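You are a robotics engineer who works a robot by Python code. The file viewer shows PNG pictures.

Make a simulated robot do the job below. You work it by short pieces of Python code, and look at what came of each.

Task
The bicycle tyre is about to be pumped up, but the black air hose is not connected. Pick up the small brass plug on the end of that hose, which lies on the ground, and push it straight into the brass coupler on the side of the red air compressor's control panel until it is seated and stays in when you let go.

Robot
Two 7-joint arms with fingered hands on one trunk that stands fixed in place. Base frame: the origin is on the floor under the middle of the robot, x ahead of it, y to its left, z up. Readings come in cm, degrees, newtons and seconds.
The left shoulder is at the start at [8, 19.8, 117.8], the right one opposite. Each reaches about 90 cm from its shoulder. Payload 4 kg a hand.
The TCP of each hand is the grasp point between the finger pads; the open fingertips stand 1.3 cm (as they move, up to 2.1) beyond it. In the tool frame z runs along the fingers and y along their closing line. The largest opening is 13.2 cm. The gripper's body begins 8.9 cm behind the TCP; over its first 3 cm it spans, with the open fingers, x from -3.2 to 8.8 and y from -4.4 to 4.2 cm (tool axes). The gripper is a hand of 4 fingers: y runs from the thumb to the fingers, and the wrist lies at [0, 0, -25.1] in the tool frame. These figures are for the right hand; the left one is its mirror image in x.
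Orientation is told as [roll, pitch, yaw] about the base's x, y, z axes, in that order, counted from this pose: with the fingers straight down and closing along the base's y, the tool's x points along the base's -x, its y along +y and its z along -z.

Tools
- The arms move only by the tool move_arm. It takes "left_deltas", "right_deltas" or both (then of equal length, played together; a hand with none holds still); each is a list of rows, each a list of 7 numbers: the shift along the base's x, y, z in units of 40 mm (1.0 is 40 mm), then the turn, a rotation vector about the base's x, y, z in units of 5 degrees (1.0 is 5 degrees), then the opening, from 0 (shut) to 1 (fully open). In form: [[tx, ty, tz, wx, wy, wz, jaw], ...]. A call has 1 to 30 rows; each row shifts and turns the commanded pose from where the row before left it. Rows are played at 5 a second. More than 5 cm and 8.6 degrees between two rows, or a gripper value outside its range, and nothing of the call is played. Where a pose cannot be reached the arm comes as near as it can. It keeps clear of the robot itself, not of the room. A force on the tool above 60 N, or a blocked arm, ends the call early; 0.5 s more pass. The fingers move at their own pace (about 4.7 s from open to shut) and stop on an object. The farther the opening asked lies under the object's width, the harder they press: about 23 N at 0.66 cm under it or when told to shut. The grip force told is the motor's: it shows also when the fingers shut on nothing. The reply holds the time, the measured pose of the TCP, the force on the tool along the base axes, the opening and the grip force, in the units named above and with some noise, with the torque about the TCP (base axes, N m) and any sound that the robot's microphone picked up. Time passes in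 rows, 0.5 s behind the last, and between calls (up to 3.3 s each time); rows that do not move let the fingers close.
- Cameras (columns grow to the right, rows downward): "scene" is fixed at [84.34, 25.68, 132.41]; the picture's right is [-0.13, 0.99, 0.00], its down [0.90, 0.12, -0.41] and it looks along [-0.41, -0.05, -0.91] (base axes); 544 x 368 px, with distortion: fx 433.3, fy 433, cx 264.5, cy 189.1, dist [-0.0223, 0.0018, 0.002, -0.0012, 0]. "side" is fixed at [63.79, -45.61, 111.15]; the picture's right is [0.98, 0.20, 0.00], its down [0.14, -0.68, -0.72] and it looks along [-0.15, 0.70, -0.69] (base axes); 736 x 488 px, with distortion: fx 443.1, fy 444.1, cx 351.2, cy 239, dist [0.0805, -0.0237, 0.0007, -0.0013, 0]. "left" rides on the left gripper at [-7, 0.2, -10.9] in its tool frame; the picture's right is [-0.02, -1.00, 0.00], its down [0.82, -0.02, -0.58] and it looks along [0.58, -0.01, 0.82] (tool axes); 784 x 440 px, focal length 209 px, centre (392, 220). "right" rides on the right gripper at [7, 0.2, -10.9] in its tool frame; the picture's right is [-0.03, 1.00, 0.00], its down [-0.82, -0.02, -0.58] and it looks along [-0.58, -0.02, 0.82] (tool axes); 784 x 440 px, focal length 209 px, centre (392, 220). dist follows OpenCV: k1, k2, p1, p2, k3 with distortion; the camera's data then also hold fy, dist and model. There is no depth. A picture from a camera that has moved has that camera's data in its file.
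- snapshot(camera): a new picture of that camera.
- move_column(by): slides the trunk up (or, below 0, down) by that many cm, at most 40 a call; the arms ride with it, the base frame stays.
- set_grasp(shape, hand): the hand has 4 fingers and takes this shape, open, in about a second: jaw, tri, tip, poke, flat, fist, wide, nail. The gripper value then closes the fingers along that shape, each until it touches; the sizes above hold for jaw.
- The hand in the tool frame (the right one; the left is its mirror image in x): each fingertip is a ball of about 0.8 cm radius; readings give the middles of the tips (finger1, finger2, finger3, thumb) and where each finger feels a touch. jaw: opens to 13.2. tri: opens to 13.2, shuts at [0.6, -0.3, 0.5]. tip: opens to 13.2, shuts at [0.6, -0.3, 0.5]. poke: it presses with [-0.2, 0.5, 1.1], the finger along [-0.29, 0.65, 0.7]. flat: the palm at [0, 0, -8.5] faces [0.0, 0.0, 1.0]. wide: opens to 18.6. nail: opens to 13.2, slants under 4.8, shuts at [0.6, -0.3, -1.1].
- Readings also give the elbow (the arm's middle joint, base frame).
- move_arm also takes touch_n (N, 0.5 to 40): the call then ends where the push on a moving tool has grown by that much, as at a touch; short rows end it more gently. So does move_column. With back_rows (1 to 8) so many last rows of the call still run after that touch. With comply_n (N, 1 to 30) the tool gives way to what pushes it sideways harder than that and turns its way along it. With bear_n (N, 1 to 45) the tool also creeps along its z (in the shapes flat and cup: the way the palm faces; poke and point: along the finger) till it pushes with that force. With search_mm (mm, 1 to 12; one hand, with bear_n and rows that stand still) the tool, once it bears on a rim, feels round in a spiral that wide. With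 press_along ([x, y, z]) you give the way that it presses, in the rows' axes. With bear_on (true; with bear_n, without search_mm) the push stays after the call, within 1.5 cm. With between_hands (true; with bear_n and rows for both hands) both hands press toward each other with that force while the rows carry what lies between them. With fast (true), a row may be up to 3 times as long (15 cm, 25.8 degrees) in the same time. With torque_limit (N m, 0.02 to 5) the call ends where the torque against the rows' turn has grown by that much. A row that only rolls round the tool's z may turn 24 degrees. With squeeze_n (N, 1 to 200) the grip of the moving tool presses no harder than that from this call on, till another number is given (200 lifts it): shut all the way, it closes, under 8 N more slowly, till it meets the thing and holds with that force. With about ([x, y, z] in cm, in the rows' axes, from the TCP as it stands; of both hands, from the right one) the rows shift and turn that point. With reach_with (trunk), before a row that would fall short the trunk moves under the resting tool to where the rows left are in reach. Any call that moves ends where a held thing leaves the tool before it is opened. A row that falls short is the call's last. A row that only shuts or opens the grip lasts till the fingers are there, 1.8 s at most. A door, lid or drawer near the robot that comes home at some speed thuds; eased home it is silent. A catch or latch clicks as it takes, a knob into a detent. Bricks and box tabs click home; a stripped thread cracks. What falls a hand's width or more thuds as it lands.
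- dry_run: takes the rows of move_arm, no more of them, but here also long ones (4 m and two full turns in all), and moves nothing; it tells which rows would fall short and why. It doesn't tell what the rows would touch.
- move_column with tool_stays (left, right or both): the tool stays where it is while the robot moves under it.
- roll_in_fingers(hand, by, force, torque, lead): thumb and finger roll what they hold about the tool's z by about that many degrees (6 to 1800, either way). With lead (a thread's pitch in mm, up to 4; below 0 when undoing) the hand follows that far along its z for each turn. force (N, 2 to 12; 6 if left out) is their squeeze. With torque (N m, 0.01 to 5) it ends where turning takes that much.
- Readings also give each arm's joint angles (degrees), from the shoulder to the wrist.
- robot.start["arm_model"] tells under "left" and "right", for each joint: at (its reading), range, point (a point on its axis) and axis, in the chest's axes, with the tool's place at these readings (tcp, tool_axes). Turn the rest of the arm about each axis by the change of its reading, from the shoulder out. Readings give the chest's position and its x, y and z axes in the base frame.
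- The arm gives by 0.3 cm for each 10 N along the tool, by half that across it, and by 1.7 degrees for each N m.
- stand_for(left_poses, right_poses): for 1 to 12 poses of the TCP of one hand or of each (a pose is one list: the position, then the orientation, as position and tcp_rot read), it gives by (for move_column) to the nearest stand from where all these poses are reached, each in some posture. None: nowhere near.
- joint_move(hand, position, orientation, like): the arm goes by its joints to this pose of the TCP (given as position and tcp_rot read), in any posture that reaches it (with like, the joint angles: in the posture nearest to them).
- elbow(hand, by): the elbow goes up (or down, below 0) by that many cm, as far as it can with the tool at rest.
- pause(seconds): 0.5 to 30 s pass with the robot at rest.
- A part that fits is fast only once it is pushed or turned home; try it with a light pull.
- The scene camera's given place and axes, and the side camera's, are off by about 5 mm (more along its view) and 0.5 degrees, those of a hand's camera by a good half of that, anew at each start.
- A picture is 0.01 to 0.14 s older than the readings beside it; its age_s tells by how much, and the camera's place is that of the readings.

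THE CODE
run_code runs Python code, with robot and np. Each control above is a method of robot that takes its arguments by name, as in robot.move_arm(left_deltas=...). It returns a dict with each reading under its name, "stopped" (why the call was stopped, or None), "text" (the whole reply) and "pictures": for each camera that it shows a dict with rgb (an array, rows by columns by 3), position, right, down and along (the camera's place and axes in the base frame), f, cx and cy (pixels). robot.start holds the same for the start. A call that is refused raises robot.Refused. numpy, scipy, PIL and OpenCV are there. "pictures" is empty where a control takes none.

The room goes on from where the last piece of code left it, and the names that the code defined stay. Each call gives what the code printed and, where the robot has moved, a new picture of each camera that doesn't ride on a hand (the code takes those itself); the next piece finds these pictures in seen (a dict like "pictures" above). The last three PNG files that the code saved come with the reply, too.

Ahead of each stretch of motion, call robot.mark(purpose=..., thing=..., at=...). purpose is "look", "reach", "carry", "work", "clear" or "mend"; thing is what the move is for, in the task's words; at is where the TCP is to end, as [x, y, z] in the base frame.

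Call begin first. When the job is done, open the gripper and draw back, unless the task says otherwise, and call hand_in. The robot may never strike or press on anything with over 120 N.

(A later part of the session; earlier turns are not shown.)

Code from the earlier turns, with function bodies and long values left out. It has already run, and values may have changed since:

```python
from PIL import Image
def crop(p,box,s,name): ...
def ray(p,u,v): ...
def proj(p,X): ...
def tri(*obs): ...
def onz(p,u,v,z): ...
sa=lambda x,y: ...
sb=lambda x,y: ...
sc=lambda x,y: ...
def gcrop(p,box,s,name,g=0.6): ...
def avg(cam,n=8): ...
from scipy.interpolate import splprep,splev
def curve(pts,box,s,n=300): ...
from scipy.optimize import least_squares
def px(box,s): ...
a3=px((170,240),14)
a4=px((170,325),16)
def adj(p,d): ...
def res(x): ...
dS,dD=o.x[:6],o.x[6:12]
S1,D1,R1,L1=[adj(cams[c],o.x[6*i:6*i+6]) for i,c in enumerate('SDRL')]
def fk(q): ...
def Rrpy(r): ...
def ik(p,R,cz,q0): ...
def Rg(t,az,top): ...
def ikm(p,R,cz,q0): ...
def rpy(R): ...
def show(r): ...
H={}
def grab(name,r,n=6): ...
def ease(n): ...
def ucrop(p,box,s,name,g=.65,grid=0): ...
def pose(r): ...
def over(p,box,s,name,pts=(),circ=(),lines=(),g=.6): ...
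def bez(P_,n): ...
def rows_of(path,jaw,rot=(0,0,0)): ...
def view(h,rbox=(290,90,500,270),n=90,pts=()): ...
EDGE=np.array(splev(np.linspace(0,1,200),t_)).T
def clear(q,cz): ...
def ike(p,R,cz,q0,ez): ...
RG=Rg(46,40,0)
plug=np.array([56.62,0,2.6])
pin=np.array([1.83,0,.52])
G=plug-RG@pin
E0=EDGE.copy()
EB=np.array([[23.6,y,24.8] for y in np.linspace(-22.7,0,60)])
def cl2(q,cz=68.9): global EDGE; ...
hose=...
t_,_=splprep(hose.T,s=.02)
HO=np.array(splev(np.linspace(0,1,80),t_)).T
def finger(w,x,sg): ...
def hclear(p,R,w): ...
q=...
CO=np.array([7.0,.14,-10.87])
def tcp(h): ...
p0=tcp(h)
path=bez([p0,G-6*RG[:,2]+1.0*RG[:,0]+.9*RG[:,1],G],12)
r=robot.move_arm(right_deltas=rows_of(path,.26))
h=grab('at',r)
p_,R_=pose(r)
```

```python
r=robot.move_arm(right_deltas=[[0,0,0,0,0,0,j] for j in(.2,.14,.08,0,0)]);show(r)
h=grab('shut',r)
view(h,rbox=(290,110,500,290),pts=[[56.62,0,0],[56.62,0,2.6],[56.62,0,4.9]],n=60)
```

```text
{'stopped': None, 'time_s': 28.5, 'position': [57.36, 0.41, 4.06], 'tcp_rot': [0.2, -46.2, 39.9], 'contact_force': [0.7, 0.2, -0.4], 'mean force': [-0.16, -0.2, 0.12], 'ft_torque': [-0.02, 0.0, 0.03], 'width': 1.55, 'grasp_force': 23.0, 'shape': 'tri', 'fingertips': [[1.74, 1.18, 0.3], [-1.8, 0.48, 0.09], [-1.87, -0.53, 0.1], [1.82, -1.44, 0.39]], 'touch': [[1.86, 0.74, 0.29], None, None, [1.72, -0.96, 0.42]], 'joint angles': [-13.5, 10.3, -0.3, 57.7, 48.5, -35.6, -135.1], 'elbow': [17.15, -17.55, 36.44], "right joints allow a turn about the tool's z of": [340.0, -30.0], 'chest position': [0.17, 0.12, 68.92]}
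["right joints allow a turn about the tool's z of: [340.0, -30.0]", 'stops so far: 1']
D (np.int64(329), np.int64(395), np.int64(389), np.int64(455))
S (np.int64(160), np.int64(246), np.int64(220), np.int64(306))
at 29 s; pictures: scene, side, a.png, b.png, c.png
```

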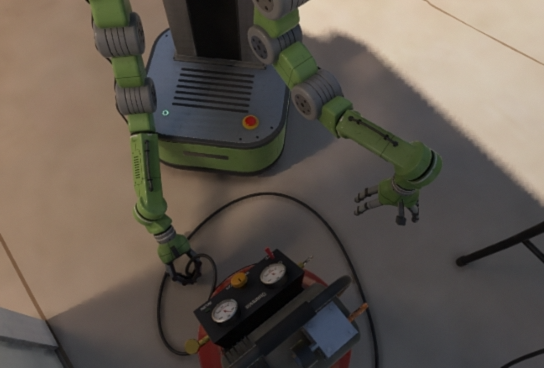

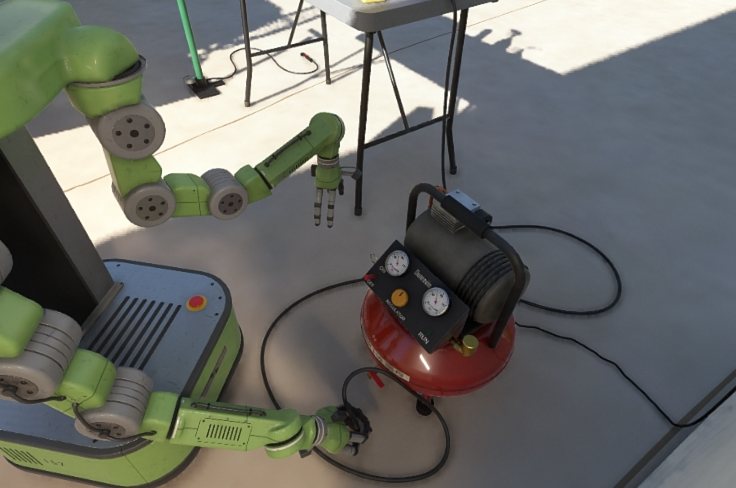

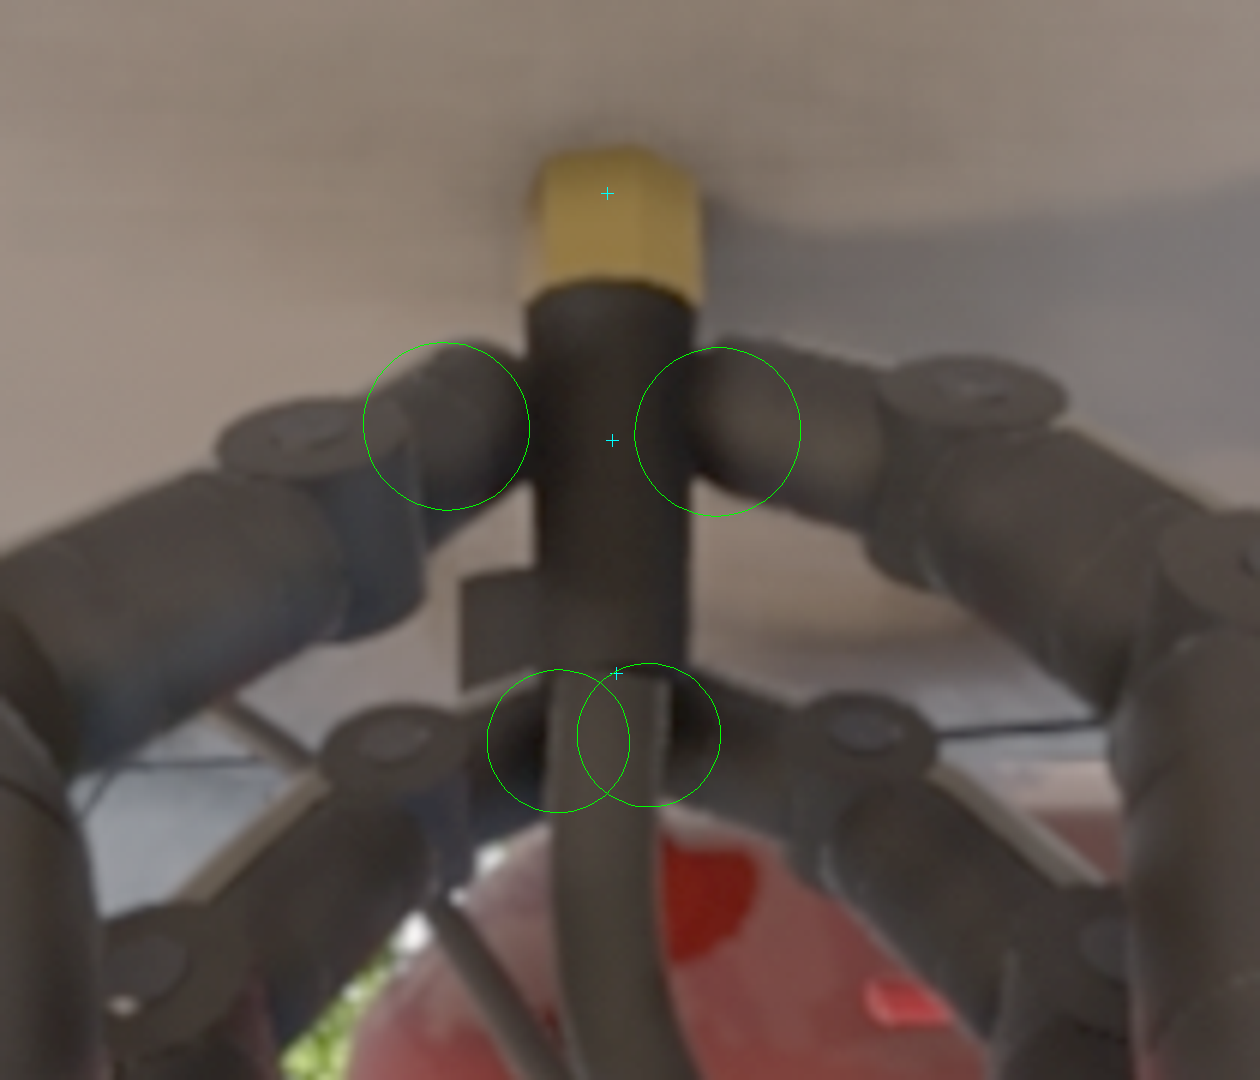

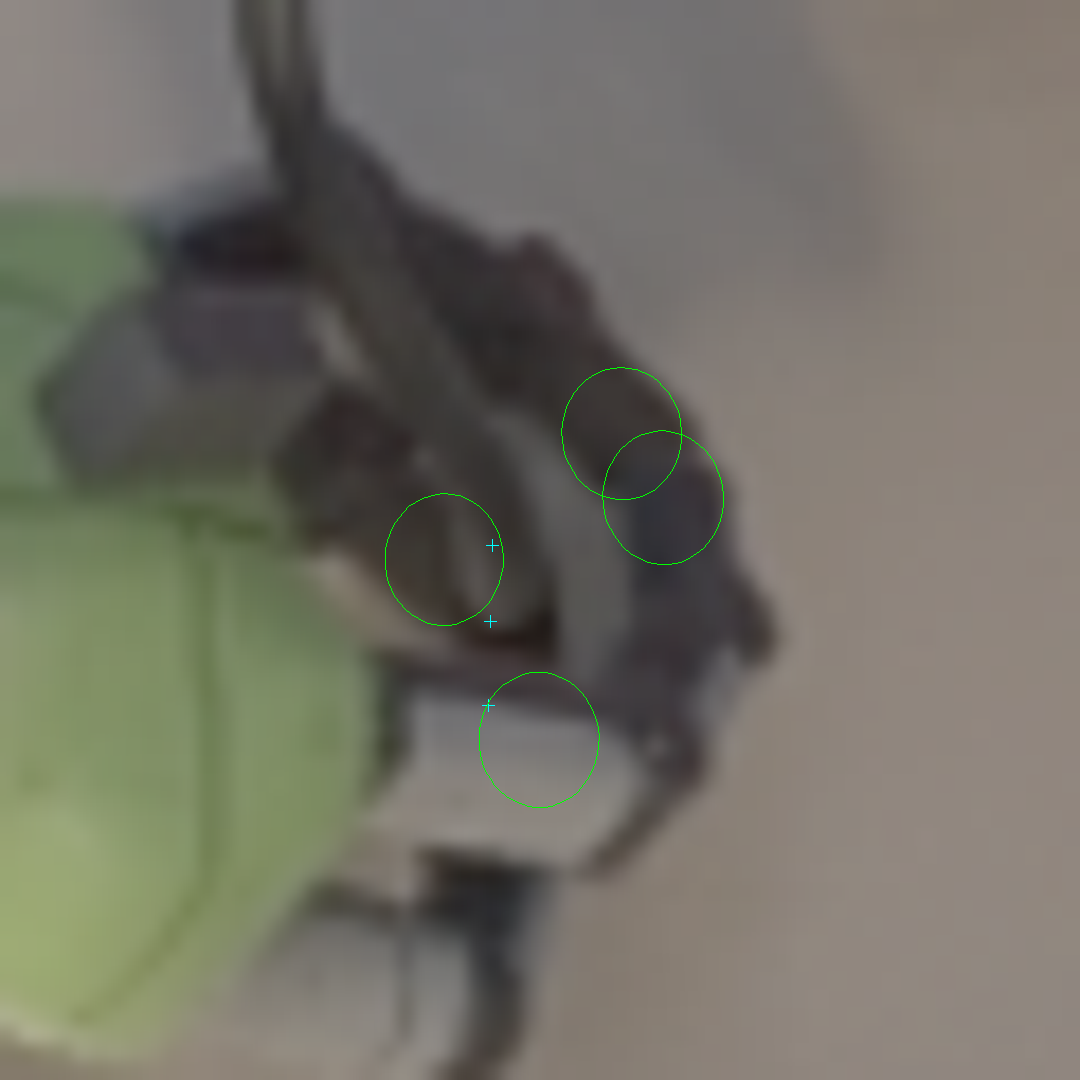

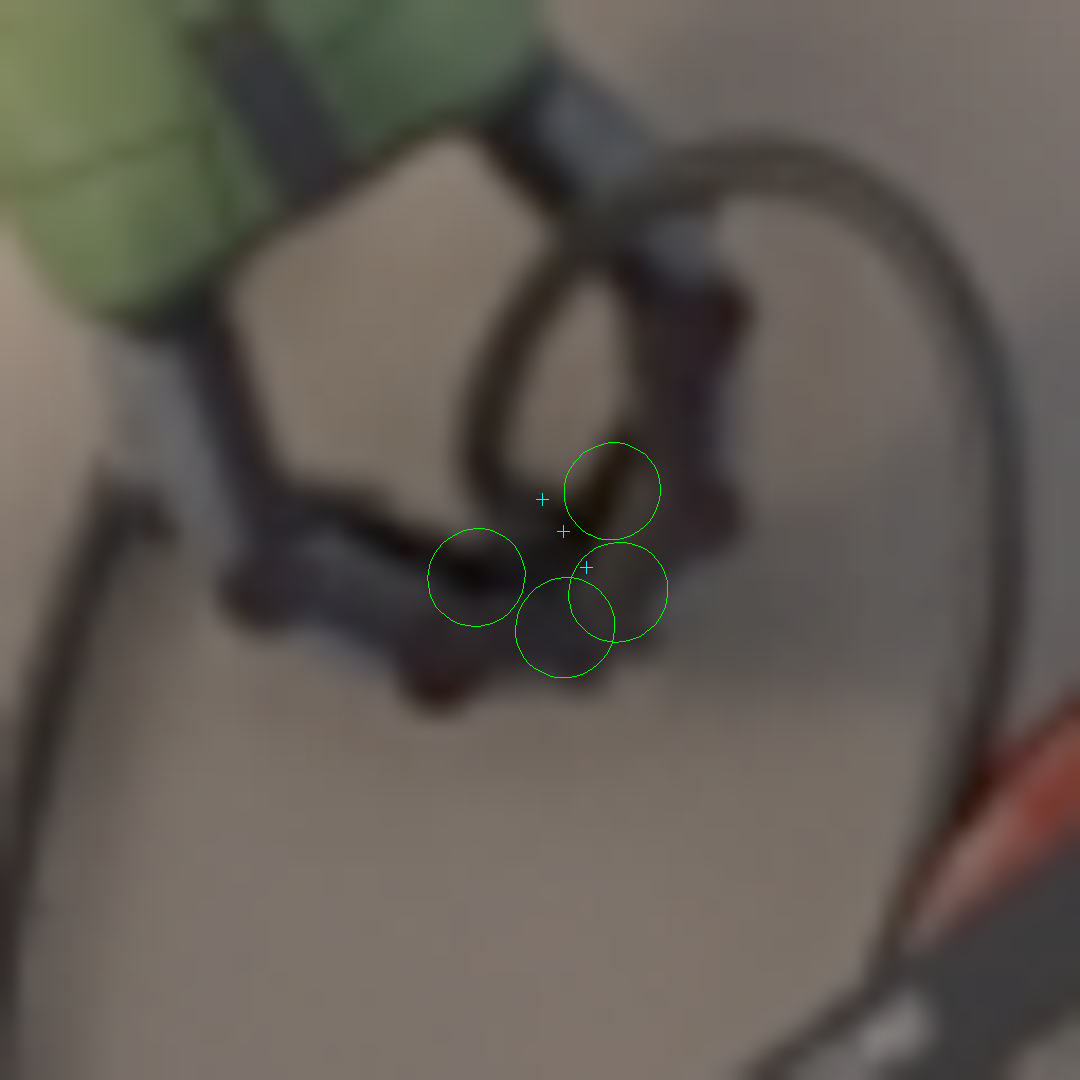

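```python
p0=tcp(h);W=np.array([66,-3,33.])
path=bez([p0,p0+[0,0,12],[60,-3,26],W],16)
q=np.array(r['right_joint angles']);o_=[]
for p in path:
    q,e=ik(p,RG,68.9,q);o_.append(float(cl2(ike(p,RG,68.9,q,34)[0])[0]))
print(o_)
rows=rows_of(path,0)
d=robot.dry_run(right_deltas=rows)['text'];print(d)
if 'every row' in d and min(o_)>7.2:
    robot.mark(purpose='carry',thing='brass plug on the air hose',at=[78.8,9.9,40.5])
    r=robot.move_arm(right_deltas=rows);show(r)
    h=grab('up',r)
    gcrop(h['R'],(0,0,784,440),2,'a.png',.7);gcrop(h['R'],(290,90,500,290),6,'b.png')
    c=proj(h['D'],W)[0].astype(int);gcrop(h['D'],(c[0]-110,c[1]-110,c[0]+110,c[1]+90),5,'c.png')
```

```text
[7.7, 7.7, 7.9, 8.2, 8.7, 9.5, 10.4, 11.2, 11.8, 12.1, 12.3, 12.6, 13.1, 13.6, 14.1, 14.5, 14.7]
every row is in reach
right fingertips at the last pose, as now bent (base frame): [[64.4, -2.8, 31.5], [66.7, -1.8, 34.2], [67.3, -2.6, 34.2], [66.2, -4.8, 31.4]]
{'stopped': None, 'time_s': 32.0, 'position': [65.95, -2.9, 33.06], 'tcp_rot': [0.2, -46.1, 39.9], 'contact_force': [0.9, 0.5, 0.0], 'ft_torque': [-0.01, -0.05, -0.02], 'width': 1.54, 'grasp_force': 23.0, 'shape': 'tri', 'fingertips': [[1.74, 1.18, 0.3], [-1.8, 0.48, 0.09], [-1.87, -0.53, 0.1], [1.82, -1.44, 0.39]], 'touch': [[1.91, 0.81, 0.32], None, None, [1.78, -0.84, 0.41]], 'joint angles': [-6.5, 8.1, 28.1, 78.8, 50.9, -89.8, -94.7], 'elbow': [23.15, -17.71, 40.93], "right joints allow a turn about the tool's z of": [280.0, -80.0], 'chest position': [0.19, 0.12, 68.92]}
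["right joints allow a turn about the tool's z of: [280.0, -80.0]", 'stops so far: 1']
at 32 s; pictures: scene, side, a.png, b.png, c.png
```

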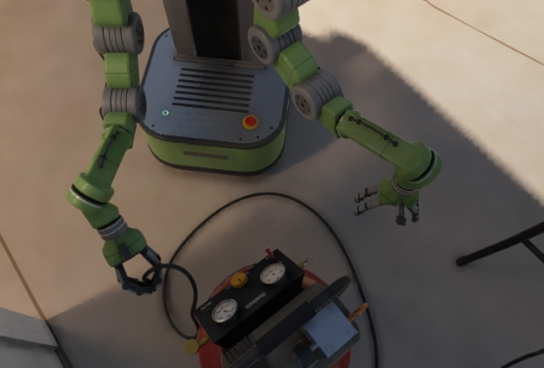

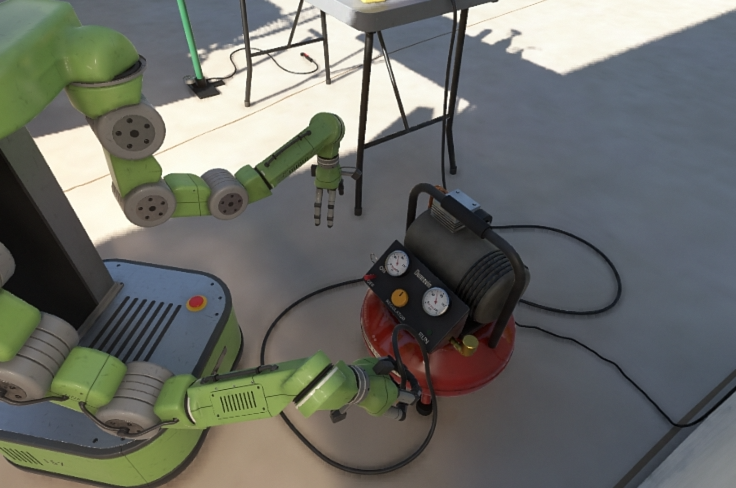

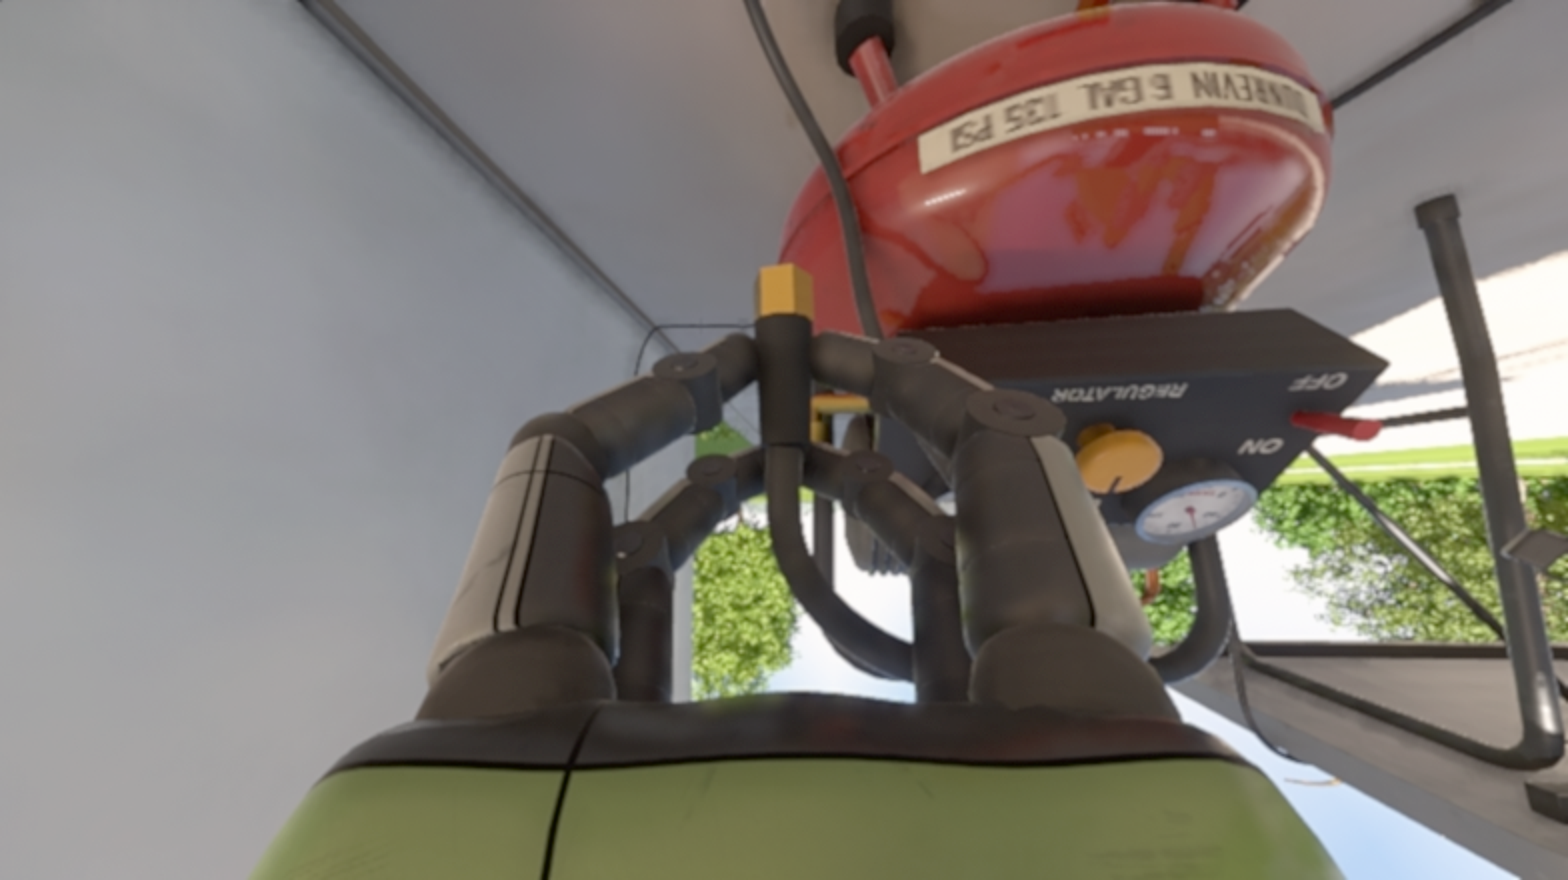

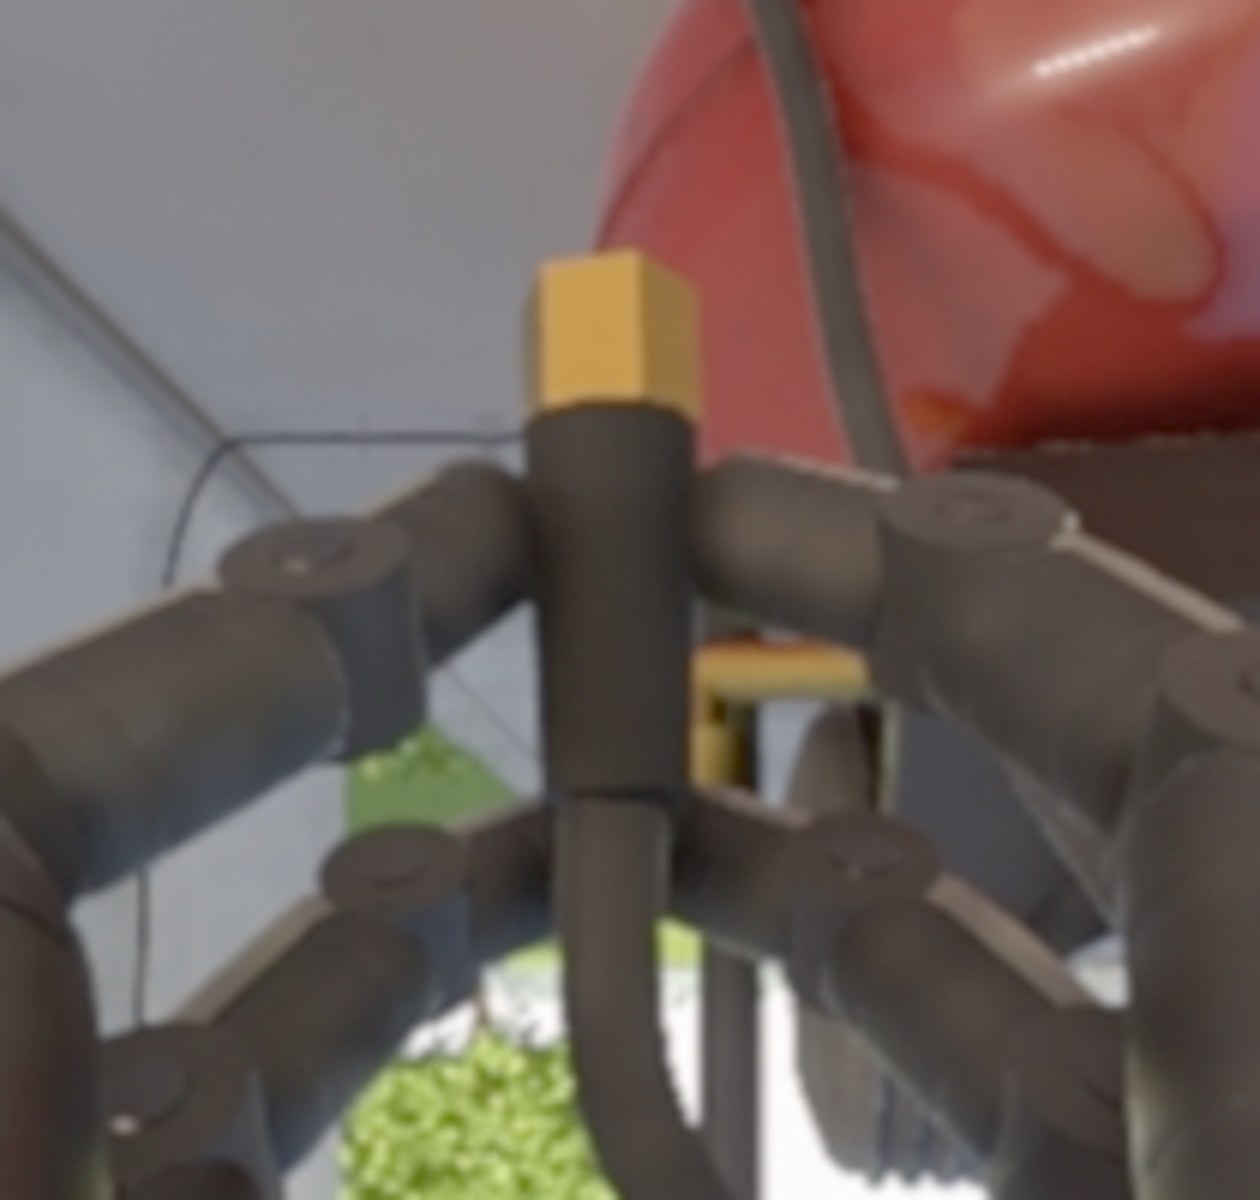

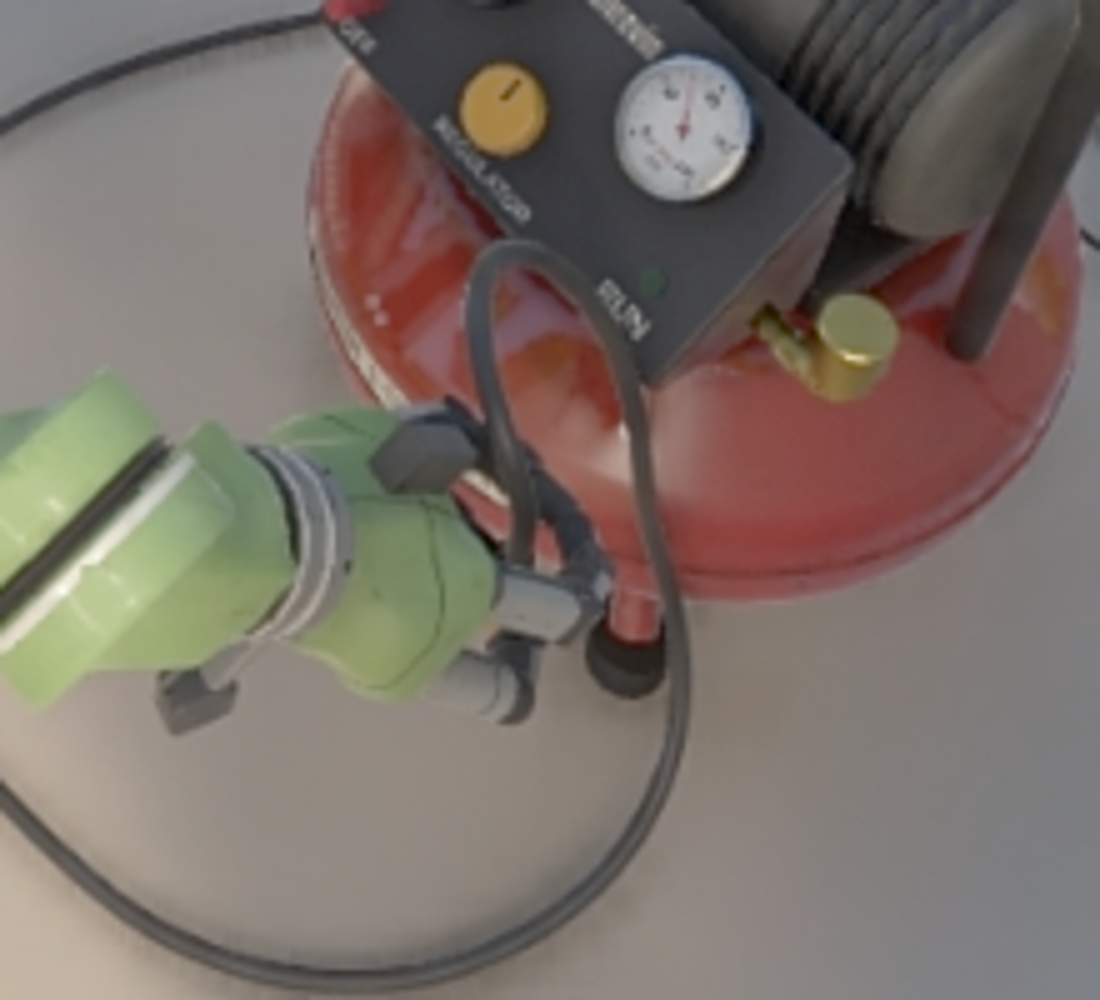

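```python
C=np.array([78.0,9.6,33.0]);ims=[]
for k in('h63','h41b','h14'):
    Rc=H[k]['R'];c=proj(Rc,C)[0].astype(int);box=(c[0]-20,c[1]-35,c[0]+20,c[1]+15);print(k,box)
    over(Rc,box,12,'t.png',pts=[C],circ=[(C,1.55,[0,0,1])]);ims.append(np.array(Image.open('t.png')))
Image.fromarray(np.hstack(ims)).save('a.png')
import os;os.remove('t.png')
gcrop(h['S'],(100,220,260,368),7,'b.png')
for az in(45,50,55):
    R=Rg(46,az,0)
    for z in(34,38.5):
        q,e=ik(np.r_[C[:2],z]-R@pin,R,68.9,np.array(r['right_joint angles']));print(az,z,q.round(),round(e,2))
```

```text
h63 (np.int64(344), np.int64(45), np.int64(384), np.int64(95))
h41b (np.int64(346), np.int64(149), np.int64(386), np.int64(199))
h14 (np.int64(347), np.int64(283), np.int64(387), np.int64(333))
45 34 [ -17.   54.    5.   38.   42.  -66. -106.] 0.0
45 38.5 [ -17.   53.    9.   41.   43.  -74. -101.] 0.0
50 34 [ -15.   58.    2.   34.   47.  -67. -114.] 0.0
50 38.5 [ -15.   57.    6.   38.   48.  -75. -108.] 0.0
55 34 [ -14.   65.   -4.   28.   52.  -66. -123.] 0.0
55 38.5 [ -14.   62.    3.   34.   53.  -75. -115.] 0.0
at 32 s; pictures: a.png, b.png
```

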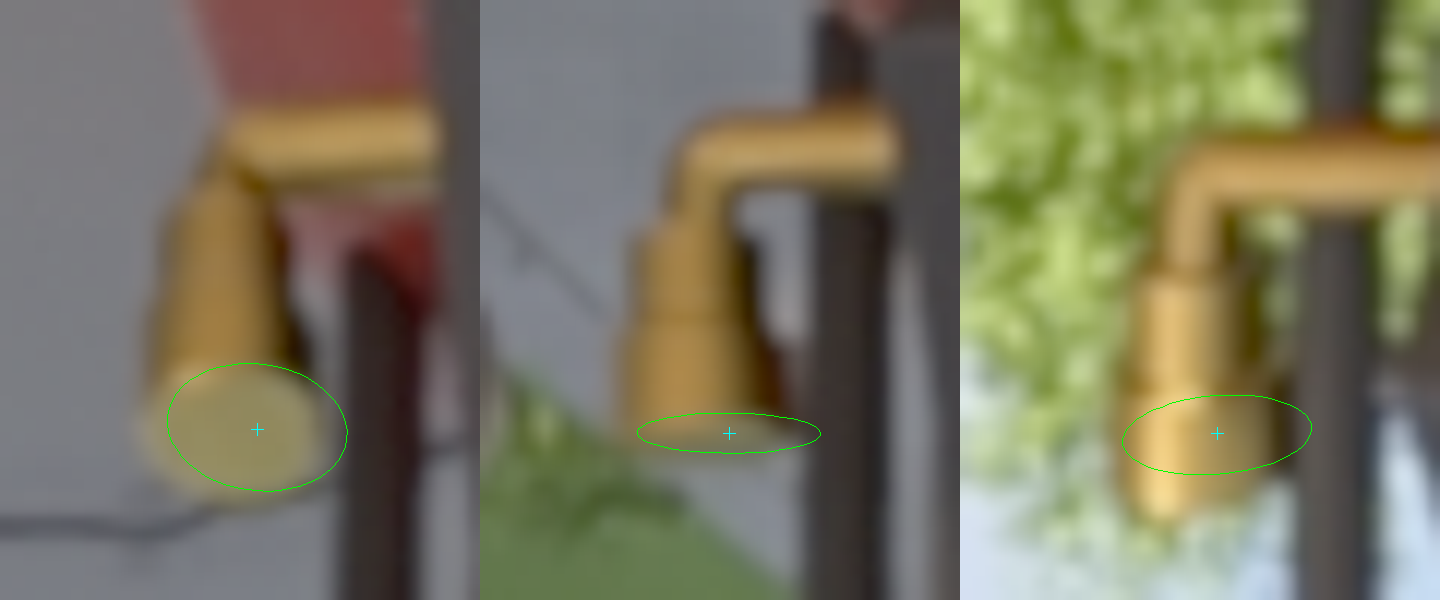

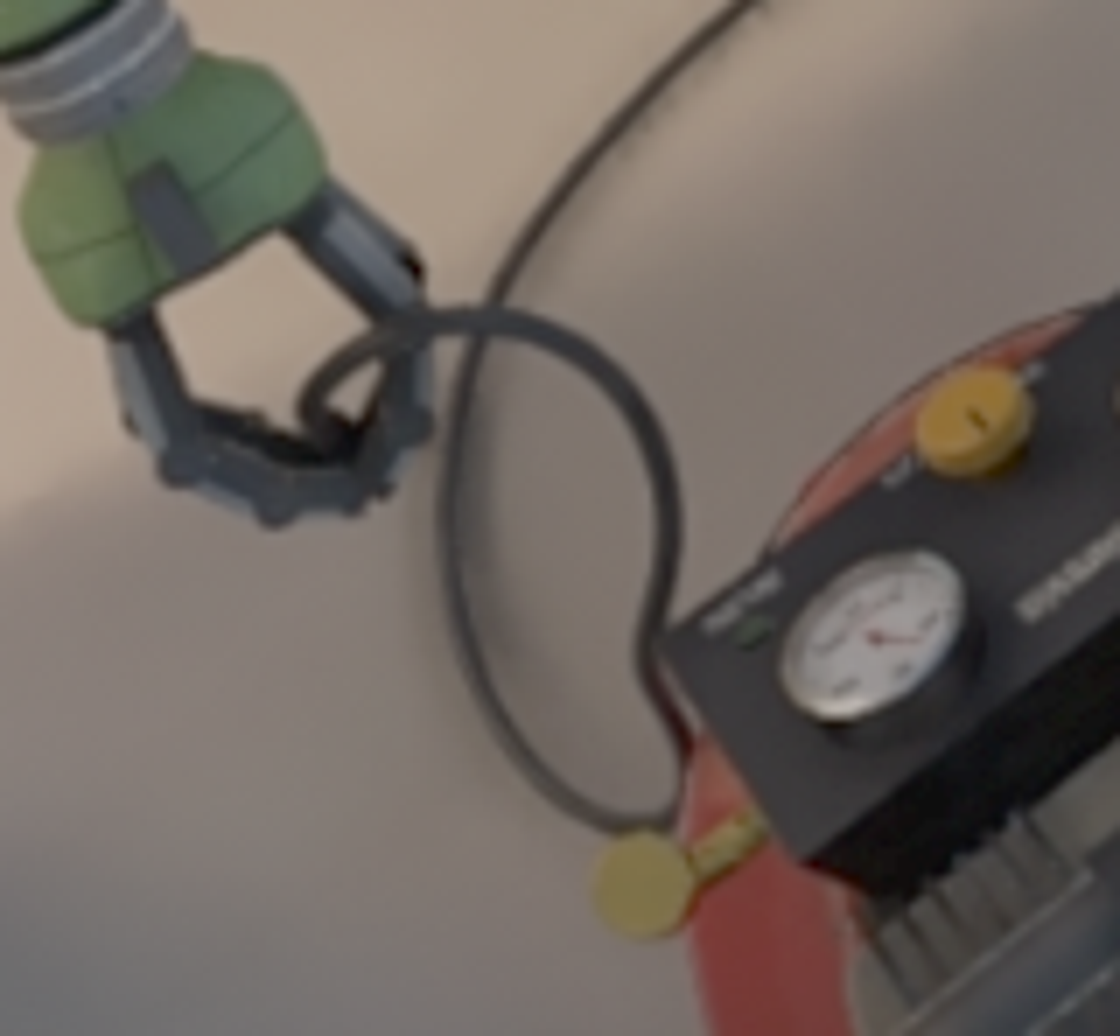

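```python
Ct=tri((H['h63']['R'],*px((344,45),12)(237,432)),(H['h41b']['R'],*px((346,149),12)(232,433)),(H['h14']['R'],*px((347,283),12)(250,478)));print(Ct)
C=np.array([77.9,9.0,33.3])
# plug bottom centre in the tool frame, from the moment of the grasp
hs=H['shut'];_,Rs=pose(hs['r']);PB=Rs.T@(np.array([56.62,0,0])-tcp(hs));PB[1]=0;print(PB)
RC=Rg(46,50,0);fw=np.array([np.cos(np.radians(50)),np.sin(np.radians(50)),0])
T=C+[0,0,3.2]-1.0*fw-RC@PB;p0=tcp(h);print(T)
path=bez([p0,[71,0,41],T],13)
rows=rows_of(path,0,[0,0,10])
d=robot.dry_run(right_deltas=rows)['text'];print(d)
if 'every row' in d and np.linalg.norm(Ct[0]-C)<1.5:
    robot.mark(purpose='carry',thing='brass plug on the air hose',at=T.round(1).tolist())
    r=robot.move_arm(right_deltas=rows);show(r)
    h=grab('ab',r)
    over(h['R'],(310,30,480,250),6,'a.png',circ=[(C,1.55,[0,0,1])],pts=[C])
    gcrop(h['S'],(130,280,260,368),9,'b.png')
    gcrop(h['D'],(400,260,530,380),9,'c.png')
```

```text
(array([77.62,  9.05, 33.34]), [0.18, 0.22, 0.16])
[3.55194503 0.         2.22795977]
[77.81304897  8.8963758  40.60272633]
every row is in reach
right fingertips at the last pose, as now bent (base frame): [[76.2, 8.7, 39.1], [78.3, 10.1, 41.8], [79.0, 9.4, 41.8], [78.3, 7.1, 39.0]]
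{'stopped': None, 'time_s': 35.8, 'position': [77.71, 8.71, 40.55], 'tcp_rot': [-0.1, -46.0, 50.1], 'contact_force': [0.0, -1.2, -1.1], 'ft_torque': [-0.01, 0.01, 0.01], 'width': 1.51, 'grasp_force': 22.7, 'shape': 'tri', 'fingertips': [[1.74, 1.18, 0.3], [-1.8, 0.48, 0.09], [-1.87, -0.53, 0.1], [1.82, -1.44, 0.39]], 'touch': [[1.85, 0.85, 0.31], None, None, [1.79, -0.88, 0.39]], 'joint angles': [-14.2, 49.6, 13.5, 42.2, 49.7, -79.9, -104.9], 'elbow': [36.34, -12.45, 53.72], "right joints allow a turn about the tool's z of": [290.0, -60.0], 'chest position': [0.29, 0.01, 68.91]}
["right joints allow a turn about the tool's z of: [290.0, -60.0]", 'stops so far: 1']
at 36 s; pictures: scene, side, a.png, b.png, c.png
```

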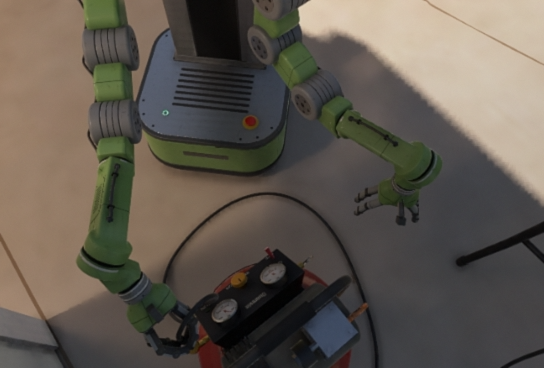

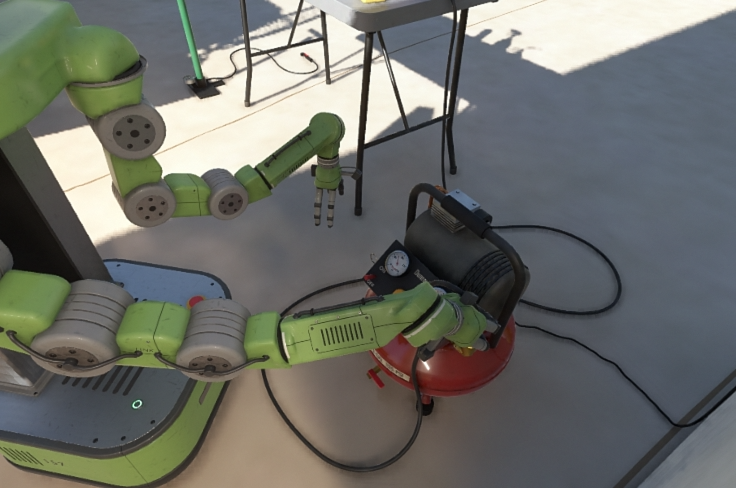

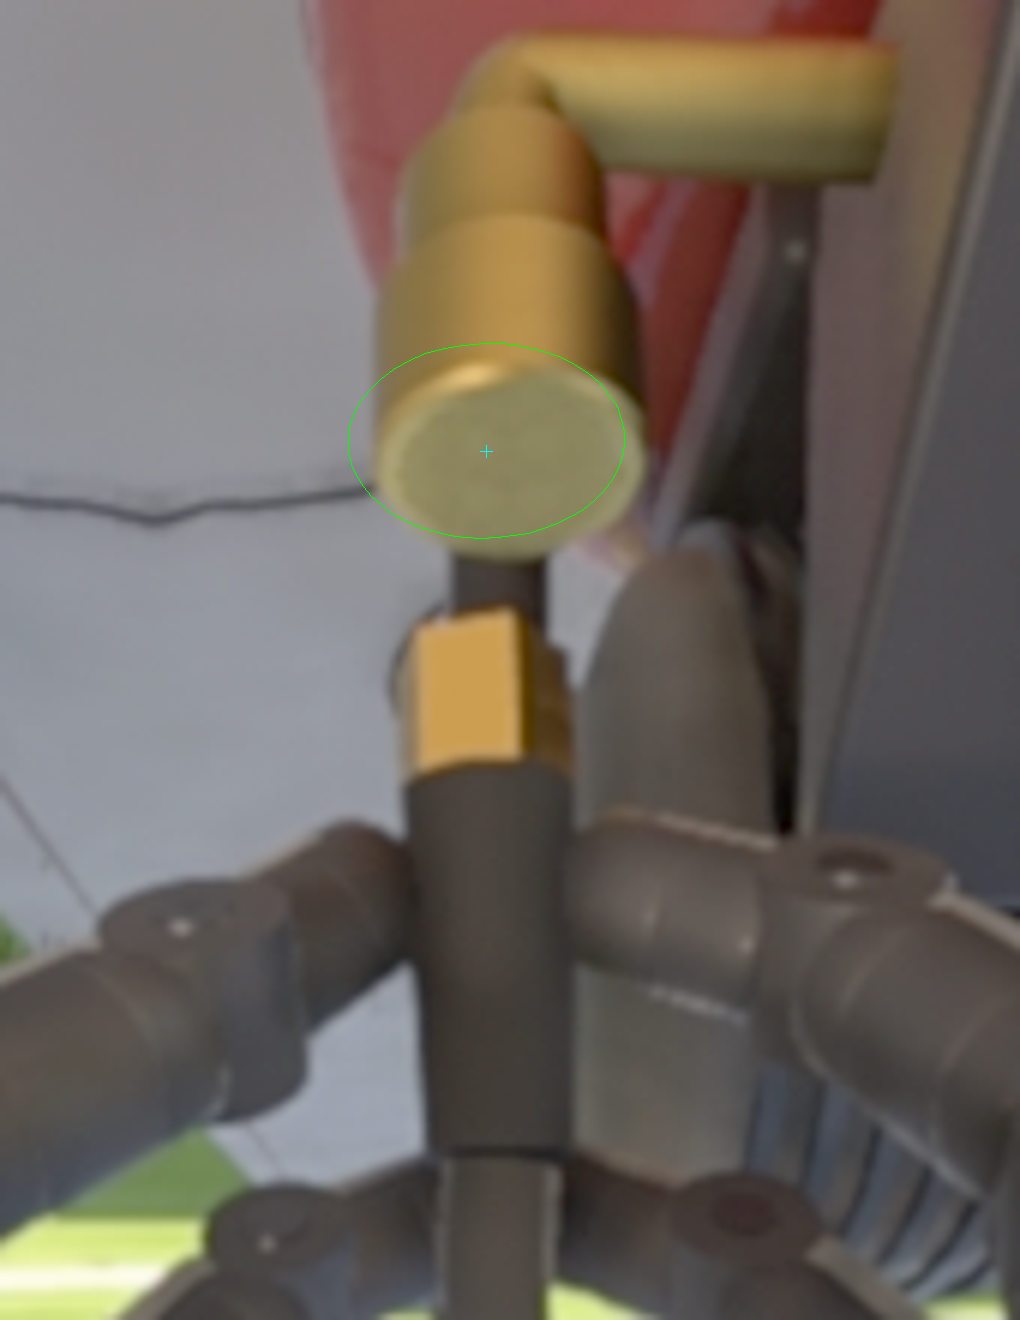

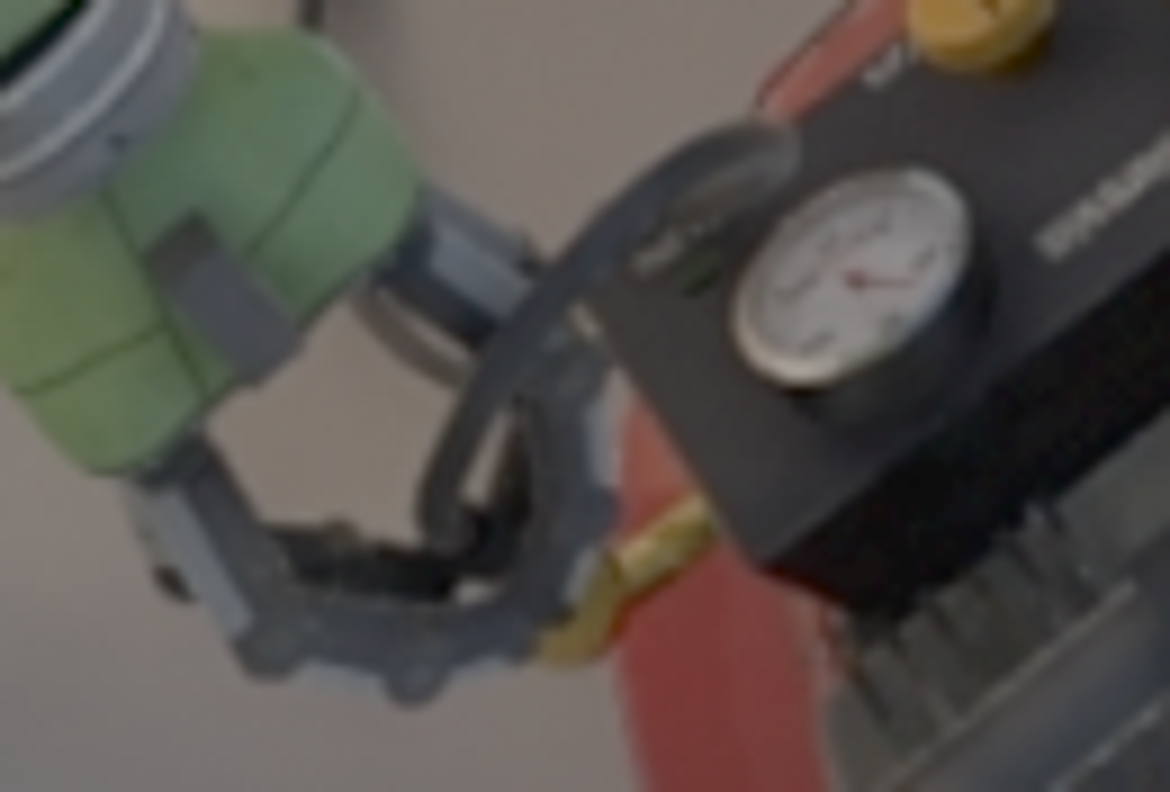

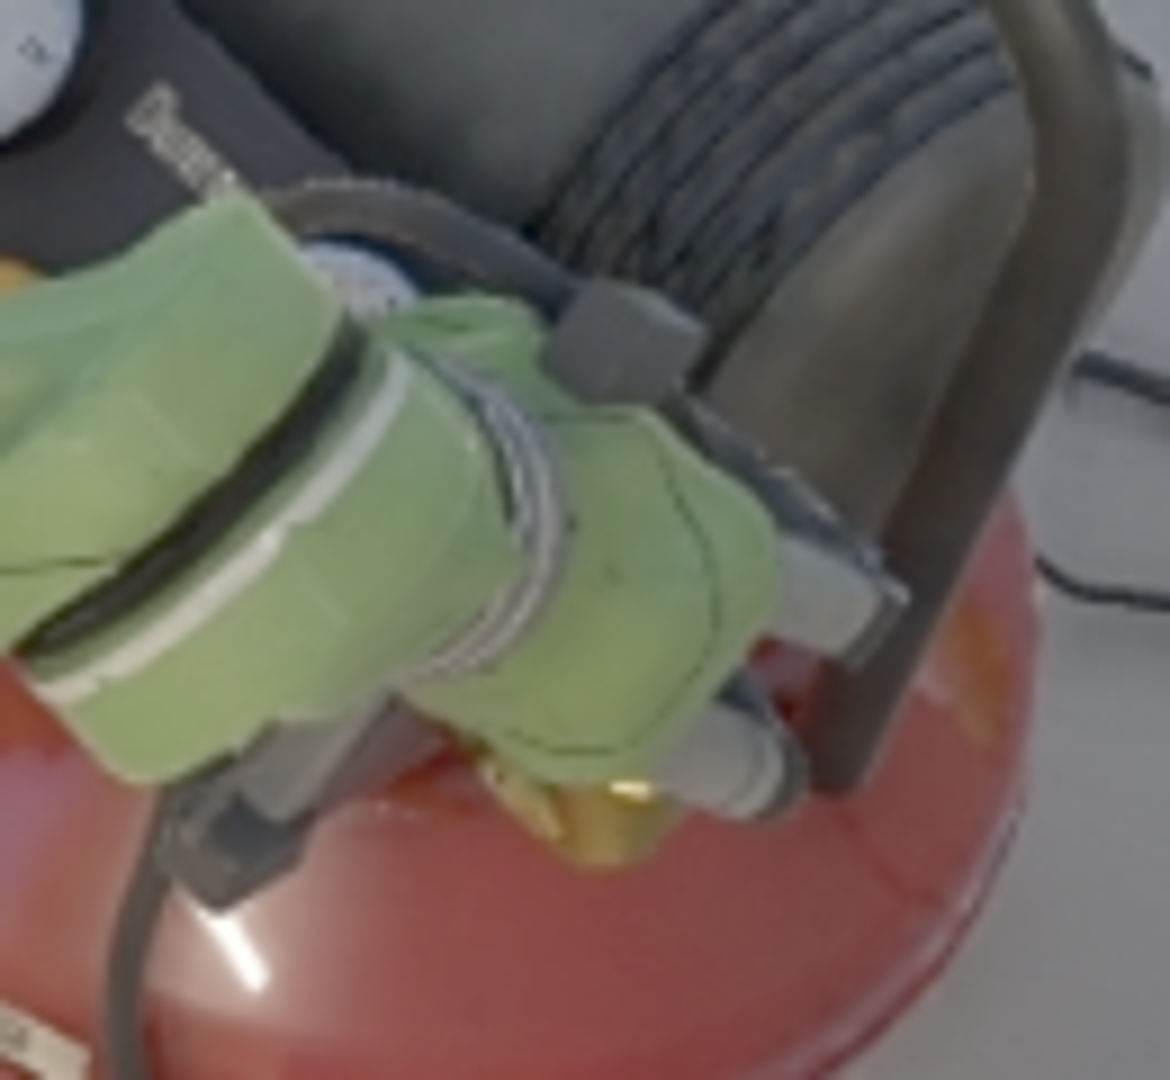

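```python
from scipy.ndimage import map_coordinates,gaussian_filter
def camt(h,k='R'):
    return h[k]
Rc=h['R'];p_,R_=pose(r);print((R_.T@(Rc['position']-p_)).round(2),tcp(h))
e6=px((310,30),6)
rim=np.array([e6(x,y) for x,y in[(380,465),(400,515),(450,549),(510,560),(570,548),(625,513),(648,460),(625,405),(570,371),(515,363),(450,374),(402,408)]])
def fitc(p,rim,z):
    X=np.array([onz(p,u,v,z) for u,v in rim])[:,:2]
    s=least_squares(lambda c:np.linalg.norm(X-c[:2],axis=1)-c[2],[*X.mean(0),1.5]);return s.x.round(3),s.fun.std().round(3)
for z in(33,33.2,33.4):print(z,fitc(Rc,rim,z))
# scene camera: local offset from the fingers
ims=[]
hub=np.array([[-2.7,-2.55,-.55],[-2.7,-4.25,-3.4],[-2.7,2.5,-.55],[-2.7,4.2,-3.4]])
for k in('shut','up','ab'):
    hh=H[k];_,Rk=pose(hh['r']);t=tcp(hh);c_=adj(hh['S'],dS);c=proj(c_,t)[0].round().astype(int);box=(c[0]-28,c[1]-28,c[0]+22,c[1]+16);print(k,box)
    tips=t+np.array(hh['r']['right_fingertips'])[1:3]@Rk.T
    over(c_,box,12,'t.png',pts=t+hub@Rk.T,circ=[(x,.8,None) for x in tips],g=.5);ims.append(np.array(Image.open('t.png')))
Image.fromarray(np.hstack(ims)).save('a.png');os.remove('t.png')
print('scene coupler',onz(S1,*a4(352,345),33.2),'plug',onz(S1,*a3(297,520),1.7))
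over(Rc,(365,80,425,165),14,'b.png',circ=[([*fitc(Rc,rim,33.2)[0][:2],33.2],fitc(Rc,rim,33.2)[0][2],[0,0,1])],g=.8)
over(S1,(180,334,206,360),30,'c.png',circ=[(onz(S1,*a4(352,345),33.2),1.55,[0,0,1])],g=.8)
```

```text
[  6.74   0.2  -10.75] [77.79439575  8.87462903 40.6197489 ]
33 (array([78.148,  9.768,  1.641]), np.float64(0.042))
33.2 (array([77.98 ,  9.563,  1.609]), np.float64(0.041))
33.4 (array([77.811,  9.357,  1.576]), np.float64(0.04))
shut (np.int64(163), np.int64(248), np.int64(213), np.int64(292))
up (np.int64(122), np.int64(255), np.int64(172), np.int64(299))
ab (np.int64(157), np.int64(312), np.int64(207), np.int64(356))
scene coupler [78.27739911  9.23253819 33.2       ] plug [56.90968623 -0.11417011  1.7       ]
at 36 s; pictures: a.png, b.png, c.png
```

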